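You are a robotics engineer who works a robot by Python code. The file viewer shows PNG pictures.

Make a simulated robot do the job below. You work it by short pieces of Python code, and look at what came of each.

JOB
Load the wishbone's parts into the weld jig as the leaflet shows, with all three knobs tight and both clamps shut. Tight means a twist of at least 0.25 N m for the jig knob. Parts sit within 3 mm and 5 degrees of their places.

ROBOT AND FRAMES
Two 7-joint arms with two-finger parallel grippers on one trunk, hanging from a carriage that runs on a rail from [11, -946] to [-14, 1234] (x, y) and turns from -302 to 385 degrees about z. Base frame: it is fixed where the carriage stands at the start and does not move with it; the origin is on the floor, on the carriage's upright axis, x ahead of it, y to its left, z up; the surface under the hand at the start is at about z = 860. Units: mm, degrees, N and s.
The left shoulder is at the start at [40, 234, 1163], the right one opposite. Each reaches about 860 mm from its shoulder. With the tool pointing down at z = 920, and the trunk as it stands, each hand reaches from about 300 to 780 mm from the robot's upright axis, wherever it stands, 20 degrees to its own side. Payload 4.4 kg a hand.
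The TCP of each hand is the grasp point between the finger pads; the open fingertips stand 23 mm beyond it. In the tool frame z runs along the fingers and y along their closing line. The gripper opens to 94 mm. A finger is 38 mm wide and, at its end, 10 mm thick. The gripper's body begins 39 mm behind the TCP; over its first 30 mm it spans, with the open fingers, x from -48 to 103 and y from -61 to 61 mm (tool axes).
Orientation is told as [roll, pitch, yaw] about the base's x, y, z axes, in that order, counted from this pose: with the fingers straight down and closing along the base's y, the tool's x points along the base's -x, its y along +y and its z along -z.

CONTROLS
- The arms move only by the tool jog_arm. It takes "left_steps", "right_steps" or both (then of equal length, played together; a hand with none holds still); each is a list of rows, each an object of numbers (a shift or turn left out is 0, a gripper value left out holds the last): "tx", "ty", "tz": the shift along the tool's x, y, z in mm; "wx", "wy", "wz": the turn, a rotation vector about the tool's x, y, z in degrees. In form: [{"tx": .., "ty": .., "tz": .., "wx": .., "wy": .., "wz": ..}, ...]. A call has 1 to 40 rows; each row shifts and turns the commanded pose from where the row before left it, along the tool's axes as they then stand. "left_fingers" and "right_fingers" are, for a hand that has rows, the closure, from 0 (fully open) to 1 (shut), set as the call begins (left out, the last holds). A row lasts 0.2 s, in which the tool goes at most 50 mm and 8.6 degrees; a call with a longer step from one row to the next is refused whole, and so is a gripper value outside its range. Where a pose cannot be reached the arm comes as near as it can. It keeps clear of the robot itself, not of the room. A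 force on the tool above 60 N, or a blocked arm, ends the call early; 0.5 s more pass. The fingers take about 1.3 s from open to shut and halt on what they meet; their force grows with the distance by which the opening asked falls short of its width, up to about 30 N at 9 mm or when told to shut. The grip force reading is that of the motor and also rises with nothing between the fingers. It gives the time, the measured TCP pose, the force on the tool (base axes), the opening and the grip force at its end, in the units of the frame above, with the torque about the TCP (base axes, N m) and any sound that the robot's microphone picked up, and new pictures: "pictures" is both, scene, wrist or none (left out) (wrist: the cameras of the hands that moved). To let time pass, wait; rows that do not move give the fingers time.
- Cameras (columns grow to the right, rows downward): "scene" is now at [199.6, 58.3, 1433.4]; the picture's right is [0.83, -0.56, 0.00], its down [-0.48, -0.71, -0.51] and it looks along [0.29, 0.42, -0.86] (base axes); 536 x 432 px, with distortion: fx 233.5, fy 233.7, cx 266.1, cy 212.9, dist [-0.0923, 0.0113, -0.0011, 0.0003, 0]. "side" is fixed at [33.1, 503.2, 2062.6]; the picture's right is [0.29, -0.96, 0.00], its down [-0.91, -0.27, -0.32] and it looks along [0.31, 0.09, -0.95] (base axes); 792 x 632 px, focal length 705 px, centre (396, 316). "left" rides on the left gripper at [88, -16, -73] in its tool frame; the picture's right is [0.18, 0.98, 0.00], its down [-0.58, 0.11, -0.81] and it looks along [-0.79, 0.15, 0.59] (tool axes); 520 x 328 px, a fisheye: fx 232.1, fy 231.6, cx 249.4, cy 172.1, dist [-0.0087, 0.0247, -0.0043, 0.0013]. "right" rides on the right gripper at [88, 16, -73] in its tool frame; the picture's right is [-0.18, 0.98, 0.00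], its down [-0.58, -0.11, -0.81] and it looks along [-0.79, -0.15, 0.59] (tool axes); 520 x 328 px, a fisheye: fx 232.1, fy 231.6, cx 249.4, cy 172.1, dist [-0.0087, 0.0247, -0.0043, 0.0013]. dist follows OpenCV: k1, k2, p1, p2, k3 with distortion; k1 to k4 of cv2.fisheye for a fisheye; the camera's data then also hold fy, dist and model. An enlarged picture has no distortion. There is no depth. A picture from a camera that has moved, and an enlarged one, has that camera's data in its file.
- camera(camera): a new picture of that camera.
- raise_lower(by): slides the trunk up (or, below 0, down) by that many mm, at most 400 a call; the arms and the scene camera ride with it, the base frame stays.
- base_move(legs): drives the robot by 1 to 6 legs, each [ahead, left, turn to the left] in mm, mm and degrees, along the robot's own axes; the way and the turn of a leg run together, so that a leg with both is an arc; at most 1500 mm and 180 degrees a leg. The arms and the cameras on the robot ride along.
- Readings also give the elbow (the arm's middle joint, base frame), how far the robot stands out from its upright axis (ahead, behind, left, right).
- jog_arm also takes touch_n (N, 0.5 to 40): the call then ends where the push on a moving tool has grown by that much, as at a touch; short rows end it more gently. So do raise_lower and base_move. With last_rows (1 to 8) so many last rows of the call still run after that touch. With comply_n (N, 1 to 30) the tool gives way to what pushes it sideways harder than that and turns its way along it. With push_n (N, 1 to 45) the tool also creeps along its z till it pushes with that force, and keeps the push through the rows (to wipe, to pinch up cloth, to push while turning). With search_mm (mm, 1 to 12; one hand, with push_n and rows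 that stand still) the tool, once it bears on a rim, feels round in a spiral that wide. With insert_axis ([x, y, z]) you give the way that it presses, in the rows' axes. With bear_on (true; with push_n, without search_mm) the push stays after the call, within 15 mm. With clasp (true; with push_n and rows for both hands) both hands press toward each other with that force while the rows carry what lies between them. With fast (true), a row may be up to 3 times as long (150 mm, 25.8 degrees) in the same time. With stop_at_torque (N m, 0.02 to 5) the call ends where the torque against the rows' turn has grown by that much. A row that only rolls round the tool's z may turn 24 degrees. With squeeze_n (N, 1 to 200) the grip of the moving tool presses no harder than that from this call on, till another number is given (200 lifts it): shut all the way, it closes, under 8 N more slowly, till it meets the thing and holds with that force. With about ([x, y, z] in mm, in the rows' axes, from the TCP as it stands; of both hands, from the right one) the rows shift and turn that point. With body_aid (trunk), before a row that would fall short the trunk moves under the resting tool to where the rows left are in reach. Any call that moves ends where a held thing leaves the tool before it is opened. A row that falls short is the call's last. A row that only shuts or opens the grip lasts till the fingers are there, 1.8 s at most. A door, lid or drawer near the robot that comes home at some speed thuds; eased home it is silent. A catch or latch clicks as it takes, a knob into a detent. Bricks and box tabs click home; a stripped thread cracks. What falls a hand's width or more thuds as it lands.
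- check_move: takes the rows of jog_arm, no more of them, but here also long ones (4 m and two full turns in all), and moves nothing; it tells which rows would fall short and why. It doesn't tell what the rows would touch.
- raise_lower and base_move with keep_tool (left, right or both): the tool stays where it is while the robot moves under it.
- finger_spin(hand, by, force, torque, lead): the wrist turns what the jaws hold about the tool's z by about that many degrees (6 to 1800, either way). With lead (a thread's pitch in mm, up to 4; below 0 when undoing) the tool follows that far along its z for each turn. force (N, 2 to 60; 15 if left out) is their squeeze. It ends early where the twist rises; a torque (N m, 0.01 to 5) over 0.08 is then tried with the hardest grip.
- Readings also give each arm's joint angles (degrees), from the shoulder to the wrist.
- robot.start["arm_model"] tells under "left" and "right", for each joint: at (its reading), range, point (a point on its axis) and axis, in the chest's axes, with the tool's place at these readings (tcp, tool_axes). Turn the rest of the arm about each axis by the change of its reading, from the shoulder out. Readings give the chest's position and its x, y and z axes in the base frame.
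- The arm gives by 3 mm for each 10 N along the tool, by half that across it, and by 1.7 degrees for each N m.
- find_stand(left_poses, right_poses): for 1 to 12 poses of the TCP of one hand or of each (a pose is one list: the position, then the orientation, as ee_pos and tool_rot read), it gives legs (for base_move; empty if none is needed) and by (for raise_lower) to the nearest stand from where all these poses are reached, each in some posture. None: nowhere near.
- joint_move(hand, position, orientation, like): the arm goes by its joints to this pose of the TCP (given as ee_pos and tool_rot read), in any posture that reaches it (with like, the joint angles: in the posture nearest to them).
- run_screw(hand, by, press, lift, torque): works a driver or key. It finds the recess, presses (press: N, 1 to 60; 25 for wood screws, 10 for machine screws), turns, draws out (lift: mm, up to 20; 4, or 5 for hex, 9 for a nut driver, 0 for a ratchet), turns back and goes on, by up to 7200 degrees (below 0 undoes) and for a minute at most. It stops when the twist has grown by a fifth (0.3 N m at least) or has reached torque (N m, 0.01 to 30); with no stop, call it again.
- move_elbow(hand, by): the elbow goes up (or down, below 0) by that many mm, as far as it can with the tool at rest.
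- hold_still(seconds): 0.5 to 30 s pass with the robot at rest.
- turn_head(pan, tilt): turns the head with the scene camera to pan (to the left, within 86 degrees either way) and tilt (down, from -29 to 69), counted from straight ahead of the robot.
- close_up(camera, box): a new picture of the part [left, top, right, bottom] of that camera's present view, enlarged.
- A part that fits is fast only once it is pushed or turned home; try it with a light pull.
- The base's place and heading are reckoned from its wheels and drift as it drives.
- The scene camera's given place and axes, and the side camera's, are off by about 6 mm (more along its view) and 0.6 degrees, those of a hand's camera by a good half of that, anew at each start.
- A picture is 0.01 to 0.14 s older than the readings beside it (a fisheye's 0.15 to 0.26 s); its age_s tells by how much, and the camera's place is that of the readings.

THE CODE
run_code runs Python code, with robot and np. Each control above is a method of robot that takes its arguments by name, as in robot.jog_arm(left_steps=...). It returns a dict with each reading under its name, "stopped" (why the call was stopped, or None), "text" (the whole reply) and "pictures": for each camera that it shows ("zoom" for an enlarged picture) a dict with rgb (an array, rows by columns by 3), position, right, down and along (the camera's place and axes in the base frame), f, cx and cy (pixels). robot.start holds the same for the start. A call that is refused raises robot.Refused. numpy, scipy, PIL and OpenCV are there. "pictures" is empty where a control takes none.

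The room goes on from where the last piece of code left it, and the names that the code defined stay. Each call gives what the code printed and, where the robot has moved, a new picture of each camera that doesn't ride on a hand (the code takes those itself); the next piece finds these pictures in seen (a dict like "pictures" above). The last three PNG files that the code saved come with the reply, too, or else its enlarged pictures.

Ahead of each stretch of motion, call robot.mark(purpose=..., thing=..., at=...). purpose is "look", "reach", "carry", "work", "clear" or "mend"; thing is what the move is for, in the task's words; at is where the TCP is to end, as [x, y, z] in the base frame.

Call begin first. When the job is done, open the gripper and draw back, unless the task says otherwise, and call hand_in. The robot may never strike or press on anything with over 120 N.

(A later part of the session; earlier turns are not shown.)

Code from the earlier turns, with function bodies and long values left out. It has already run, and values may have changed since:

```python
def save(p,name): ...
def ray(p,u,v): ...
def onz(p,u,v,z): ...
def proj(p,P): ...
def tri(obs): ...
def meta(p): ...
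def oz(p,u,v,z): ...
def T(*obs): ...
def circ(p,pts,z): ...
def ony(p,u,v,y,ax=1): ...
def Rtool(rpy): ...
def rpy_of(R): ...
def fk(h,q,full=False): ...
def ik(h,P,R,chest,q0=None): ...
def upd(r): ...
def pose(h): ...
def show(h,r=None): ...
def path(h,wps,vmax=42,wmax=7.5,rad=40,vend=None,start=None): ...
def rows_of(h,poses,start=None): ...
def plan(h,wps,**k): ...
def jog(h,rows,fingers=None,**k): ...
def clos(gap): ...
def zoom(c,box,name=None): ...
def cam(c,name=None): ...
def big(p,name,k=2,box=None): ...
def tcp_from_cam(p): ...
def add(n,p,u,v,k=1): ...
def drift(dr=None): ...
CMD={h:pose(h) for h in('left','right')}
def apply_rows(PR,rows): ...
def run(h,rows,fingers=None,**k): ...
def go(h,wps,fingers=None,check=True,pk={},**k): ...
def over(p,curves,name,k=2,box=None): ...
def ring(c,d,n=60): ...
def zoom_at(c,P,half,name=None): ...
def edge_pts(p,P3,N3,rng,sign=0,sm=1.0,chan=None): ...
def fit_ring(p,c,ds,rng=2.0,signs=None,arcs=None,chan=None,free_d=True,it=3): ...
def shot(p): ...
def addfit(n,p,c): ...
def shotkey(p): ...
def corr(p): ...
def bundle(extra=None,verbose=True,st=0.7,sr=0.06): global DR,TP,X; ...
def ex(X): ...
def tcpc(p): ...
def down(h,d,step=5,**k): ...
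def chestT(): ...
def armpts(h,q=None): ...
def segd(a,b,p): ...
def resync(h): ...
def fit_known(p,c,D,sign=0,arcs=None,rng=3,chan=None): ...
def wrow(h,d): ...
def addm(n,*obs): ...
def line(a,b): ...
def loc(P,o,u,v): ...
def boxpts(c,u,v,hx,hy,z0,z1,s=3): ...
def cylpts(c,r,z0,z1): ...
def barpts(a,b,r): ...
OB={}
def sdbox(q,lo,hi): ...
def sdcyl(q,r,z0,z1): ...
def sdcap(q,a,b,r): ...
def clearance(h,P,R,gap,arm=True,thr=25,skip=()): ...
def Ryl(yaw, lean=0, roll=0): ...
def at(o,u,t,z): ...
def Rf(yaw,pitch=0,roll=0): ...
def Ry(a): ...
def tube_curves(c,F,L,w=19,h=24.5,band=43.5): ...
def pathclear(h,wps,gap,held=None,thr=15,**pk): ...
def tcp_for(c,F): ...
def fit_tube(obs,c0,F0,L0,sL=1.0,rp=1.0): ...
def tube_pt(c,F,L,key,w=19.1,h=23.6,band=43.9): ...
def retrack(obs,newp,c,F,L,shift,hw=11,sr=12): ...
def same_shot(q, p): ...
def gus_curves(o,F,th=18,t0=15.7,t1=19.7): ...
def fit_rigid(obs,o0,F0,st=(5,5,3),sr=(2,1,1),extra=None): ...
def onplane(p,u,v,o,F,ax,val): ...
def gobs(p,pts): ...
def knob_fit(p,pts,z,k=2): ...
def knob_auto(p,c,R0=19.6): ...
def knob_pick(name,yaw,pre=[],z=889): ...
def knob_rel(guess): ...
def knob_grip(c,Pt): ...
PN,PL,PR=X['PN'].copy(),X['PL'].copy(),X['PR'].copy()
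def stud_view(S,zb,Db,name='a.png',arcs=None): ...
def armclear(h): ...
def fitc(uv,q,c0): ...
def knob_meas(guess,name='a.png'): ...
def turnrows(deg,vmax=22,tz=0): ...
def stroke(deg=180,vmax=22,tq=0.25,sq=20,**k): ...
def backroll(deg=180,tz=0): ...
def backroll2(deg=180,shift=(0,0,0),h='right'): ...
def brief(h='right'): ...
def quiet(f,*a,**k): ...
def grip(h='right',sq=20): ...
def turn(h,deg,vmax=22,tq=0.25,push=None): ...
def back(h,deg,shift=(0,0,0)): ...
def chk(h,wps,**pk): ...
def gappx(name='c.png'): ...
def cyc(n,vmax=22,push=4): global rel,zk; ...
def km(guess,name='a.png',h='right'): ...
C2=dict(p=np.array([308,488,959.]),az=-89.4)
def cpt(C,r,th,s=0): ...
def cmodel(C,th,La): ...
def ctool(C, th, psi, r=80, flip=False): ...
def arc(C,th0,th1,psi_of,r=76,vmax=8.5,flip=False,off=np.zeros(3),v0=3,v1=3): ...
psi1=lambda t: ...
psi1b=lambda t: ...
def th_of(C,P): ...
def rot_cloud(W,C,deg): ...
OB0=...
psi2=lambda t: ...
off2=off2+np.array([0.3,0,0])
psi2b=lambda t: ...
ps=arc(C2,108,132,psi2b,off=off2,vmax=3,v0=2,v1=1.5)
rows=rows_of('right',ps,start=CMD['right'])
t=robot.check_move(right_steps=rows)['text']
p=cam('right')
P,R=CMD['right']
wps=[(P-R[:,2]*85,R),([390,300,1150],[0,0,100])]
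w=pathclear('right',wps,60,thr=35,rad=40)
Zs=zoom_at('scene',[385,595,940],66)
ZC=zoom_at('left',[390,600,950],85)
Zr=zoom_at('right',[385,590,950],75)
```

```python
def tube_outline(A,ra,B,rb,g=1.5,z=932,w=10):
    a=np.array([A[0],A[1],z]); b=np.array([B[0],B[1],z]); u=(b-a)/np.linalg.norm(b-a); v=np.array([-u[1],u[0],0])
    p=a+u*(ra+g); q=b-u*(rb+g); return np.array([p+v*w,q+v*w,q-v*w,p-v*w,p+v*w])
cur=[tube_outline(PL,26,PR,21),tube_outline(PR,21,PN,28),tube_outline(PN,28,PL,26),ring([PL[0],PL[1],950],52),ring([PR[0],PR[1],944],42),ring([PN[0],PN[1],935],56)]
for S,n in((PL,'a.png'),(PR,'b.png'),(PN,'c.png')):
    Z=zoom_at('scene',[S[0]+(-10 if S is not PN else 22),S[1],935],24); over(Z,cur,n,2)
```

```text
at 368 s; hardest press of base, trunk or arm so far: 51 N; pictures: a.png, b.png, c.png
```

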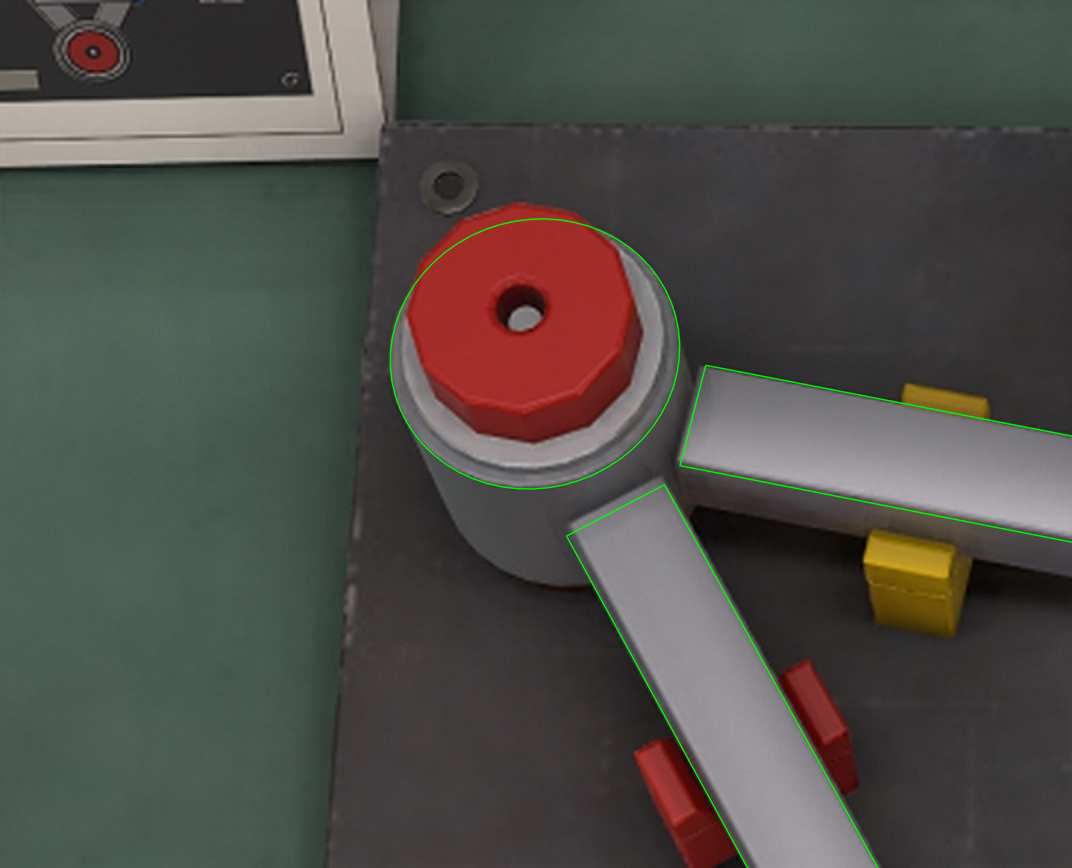

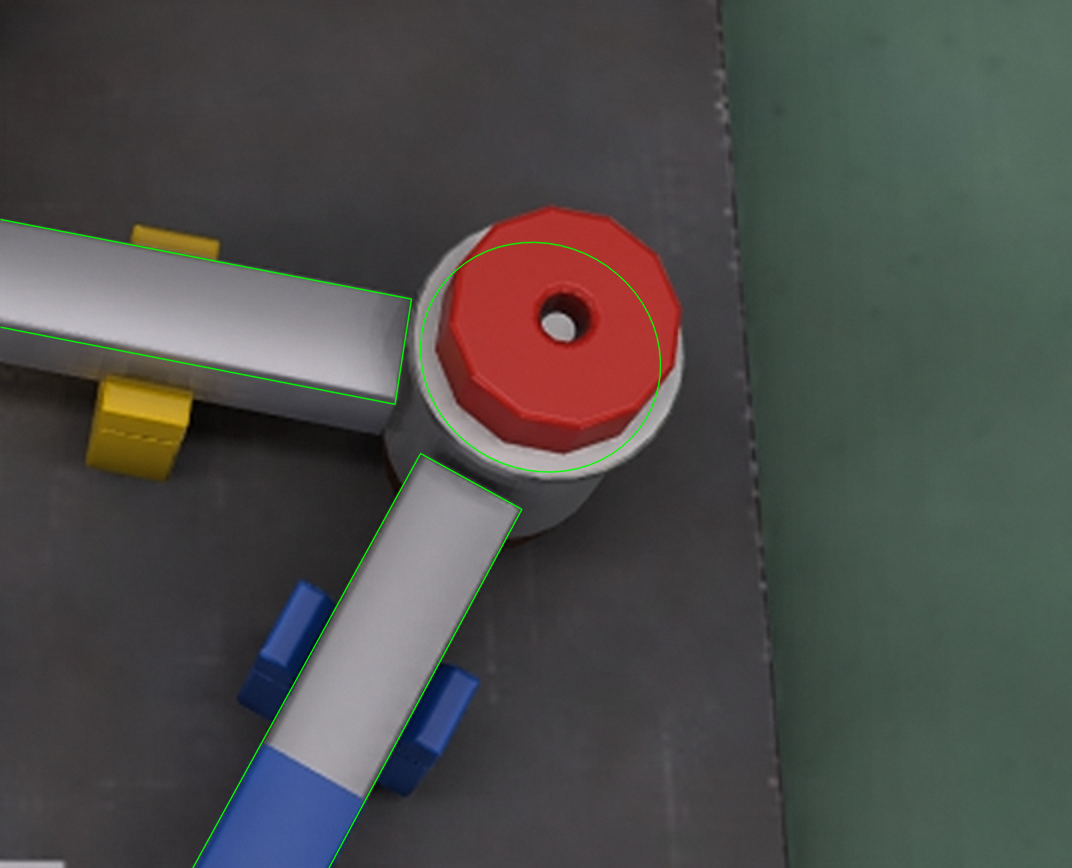

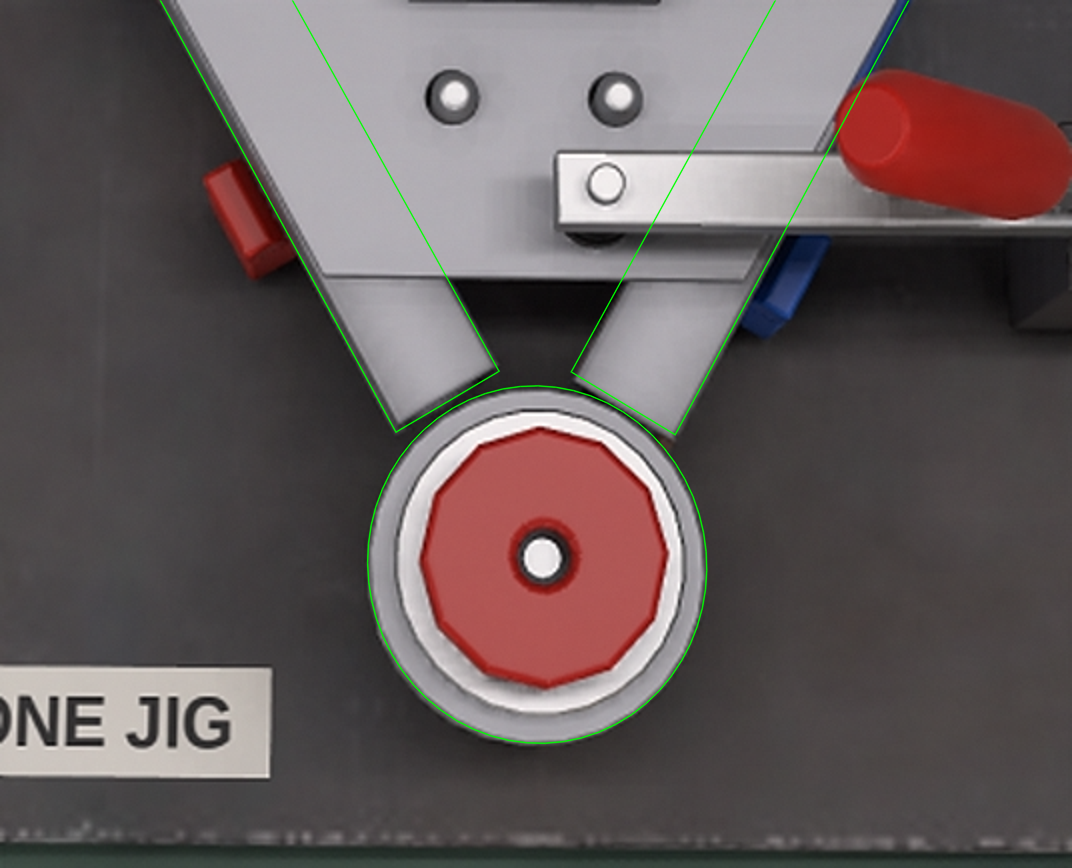

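Request:
hand_in()

```text
Handed in.
```

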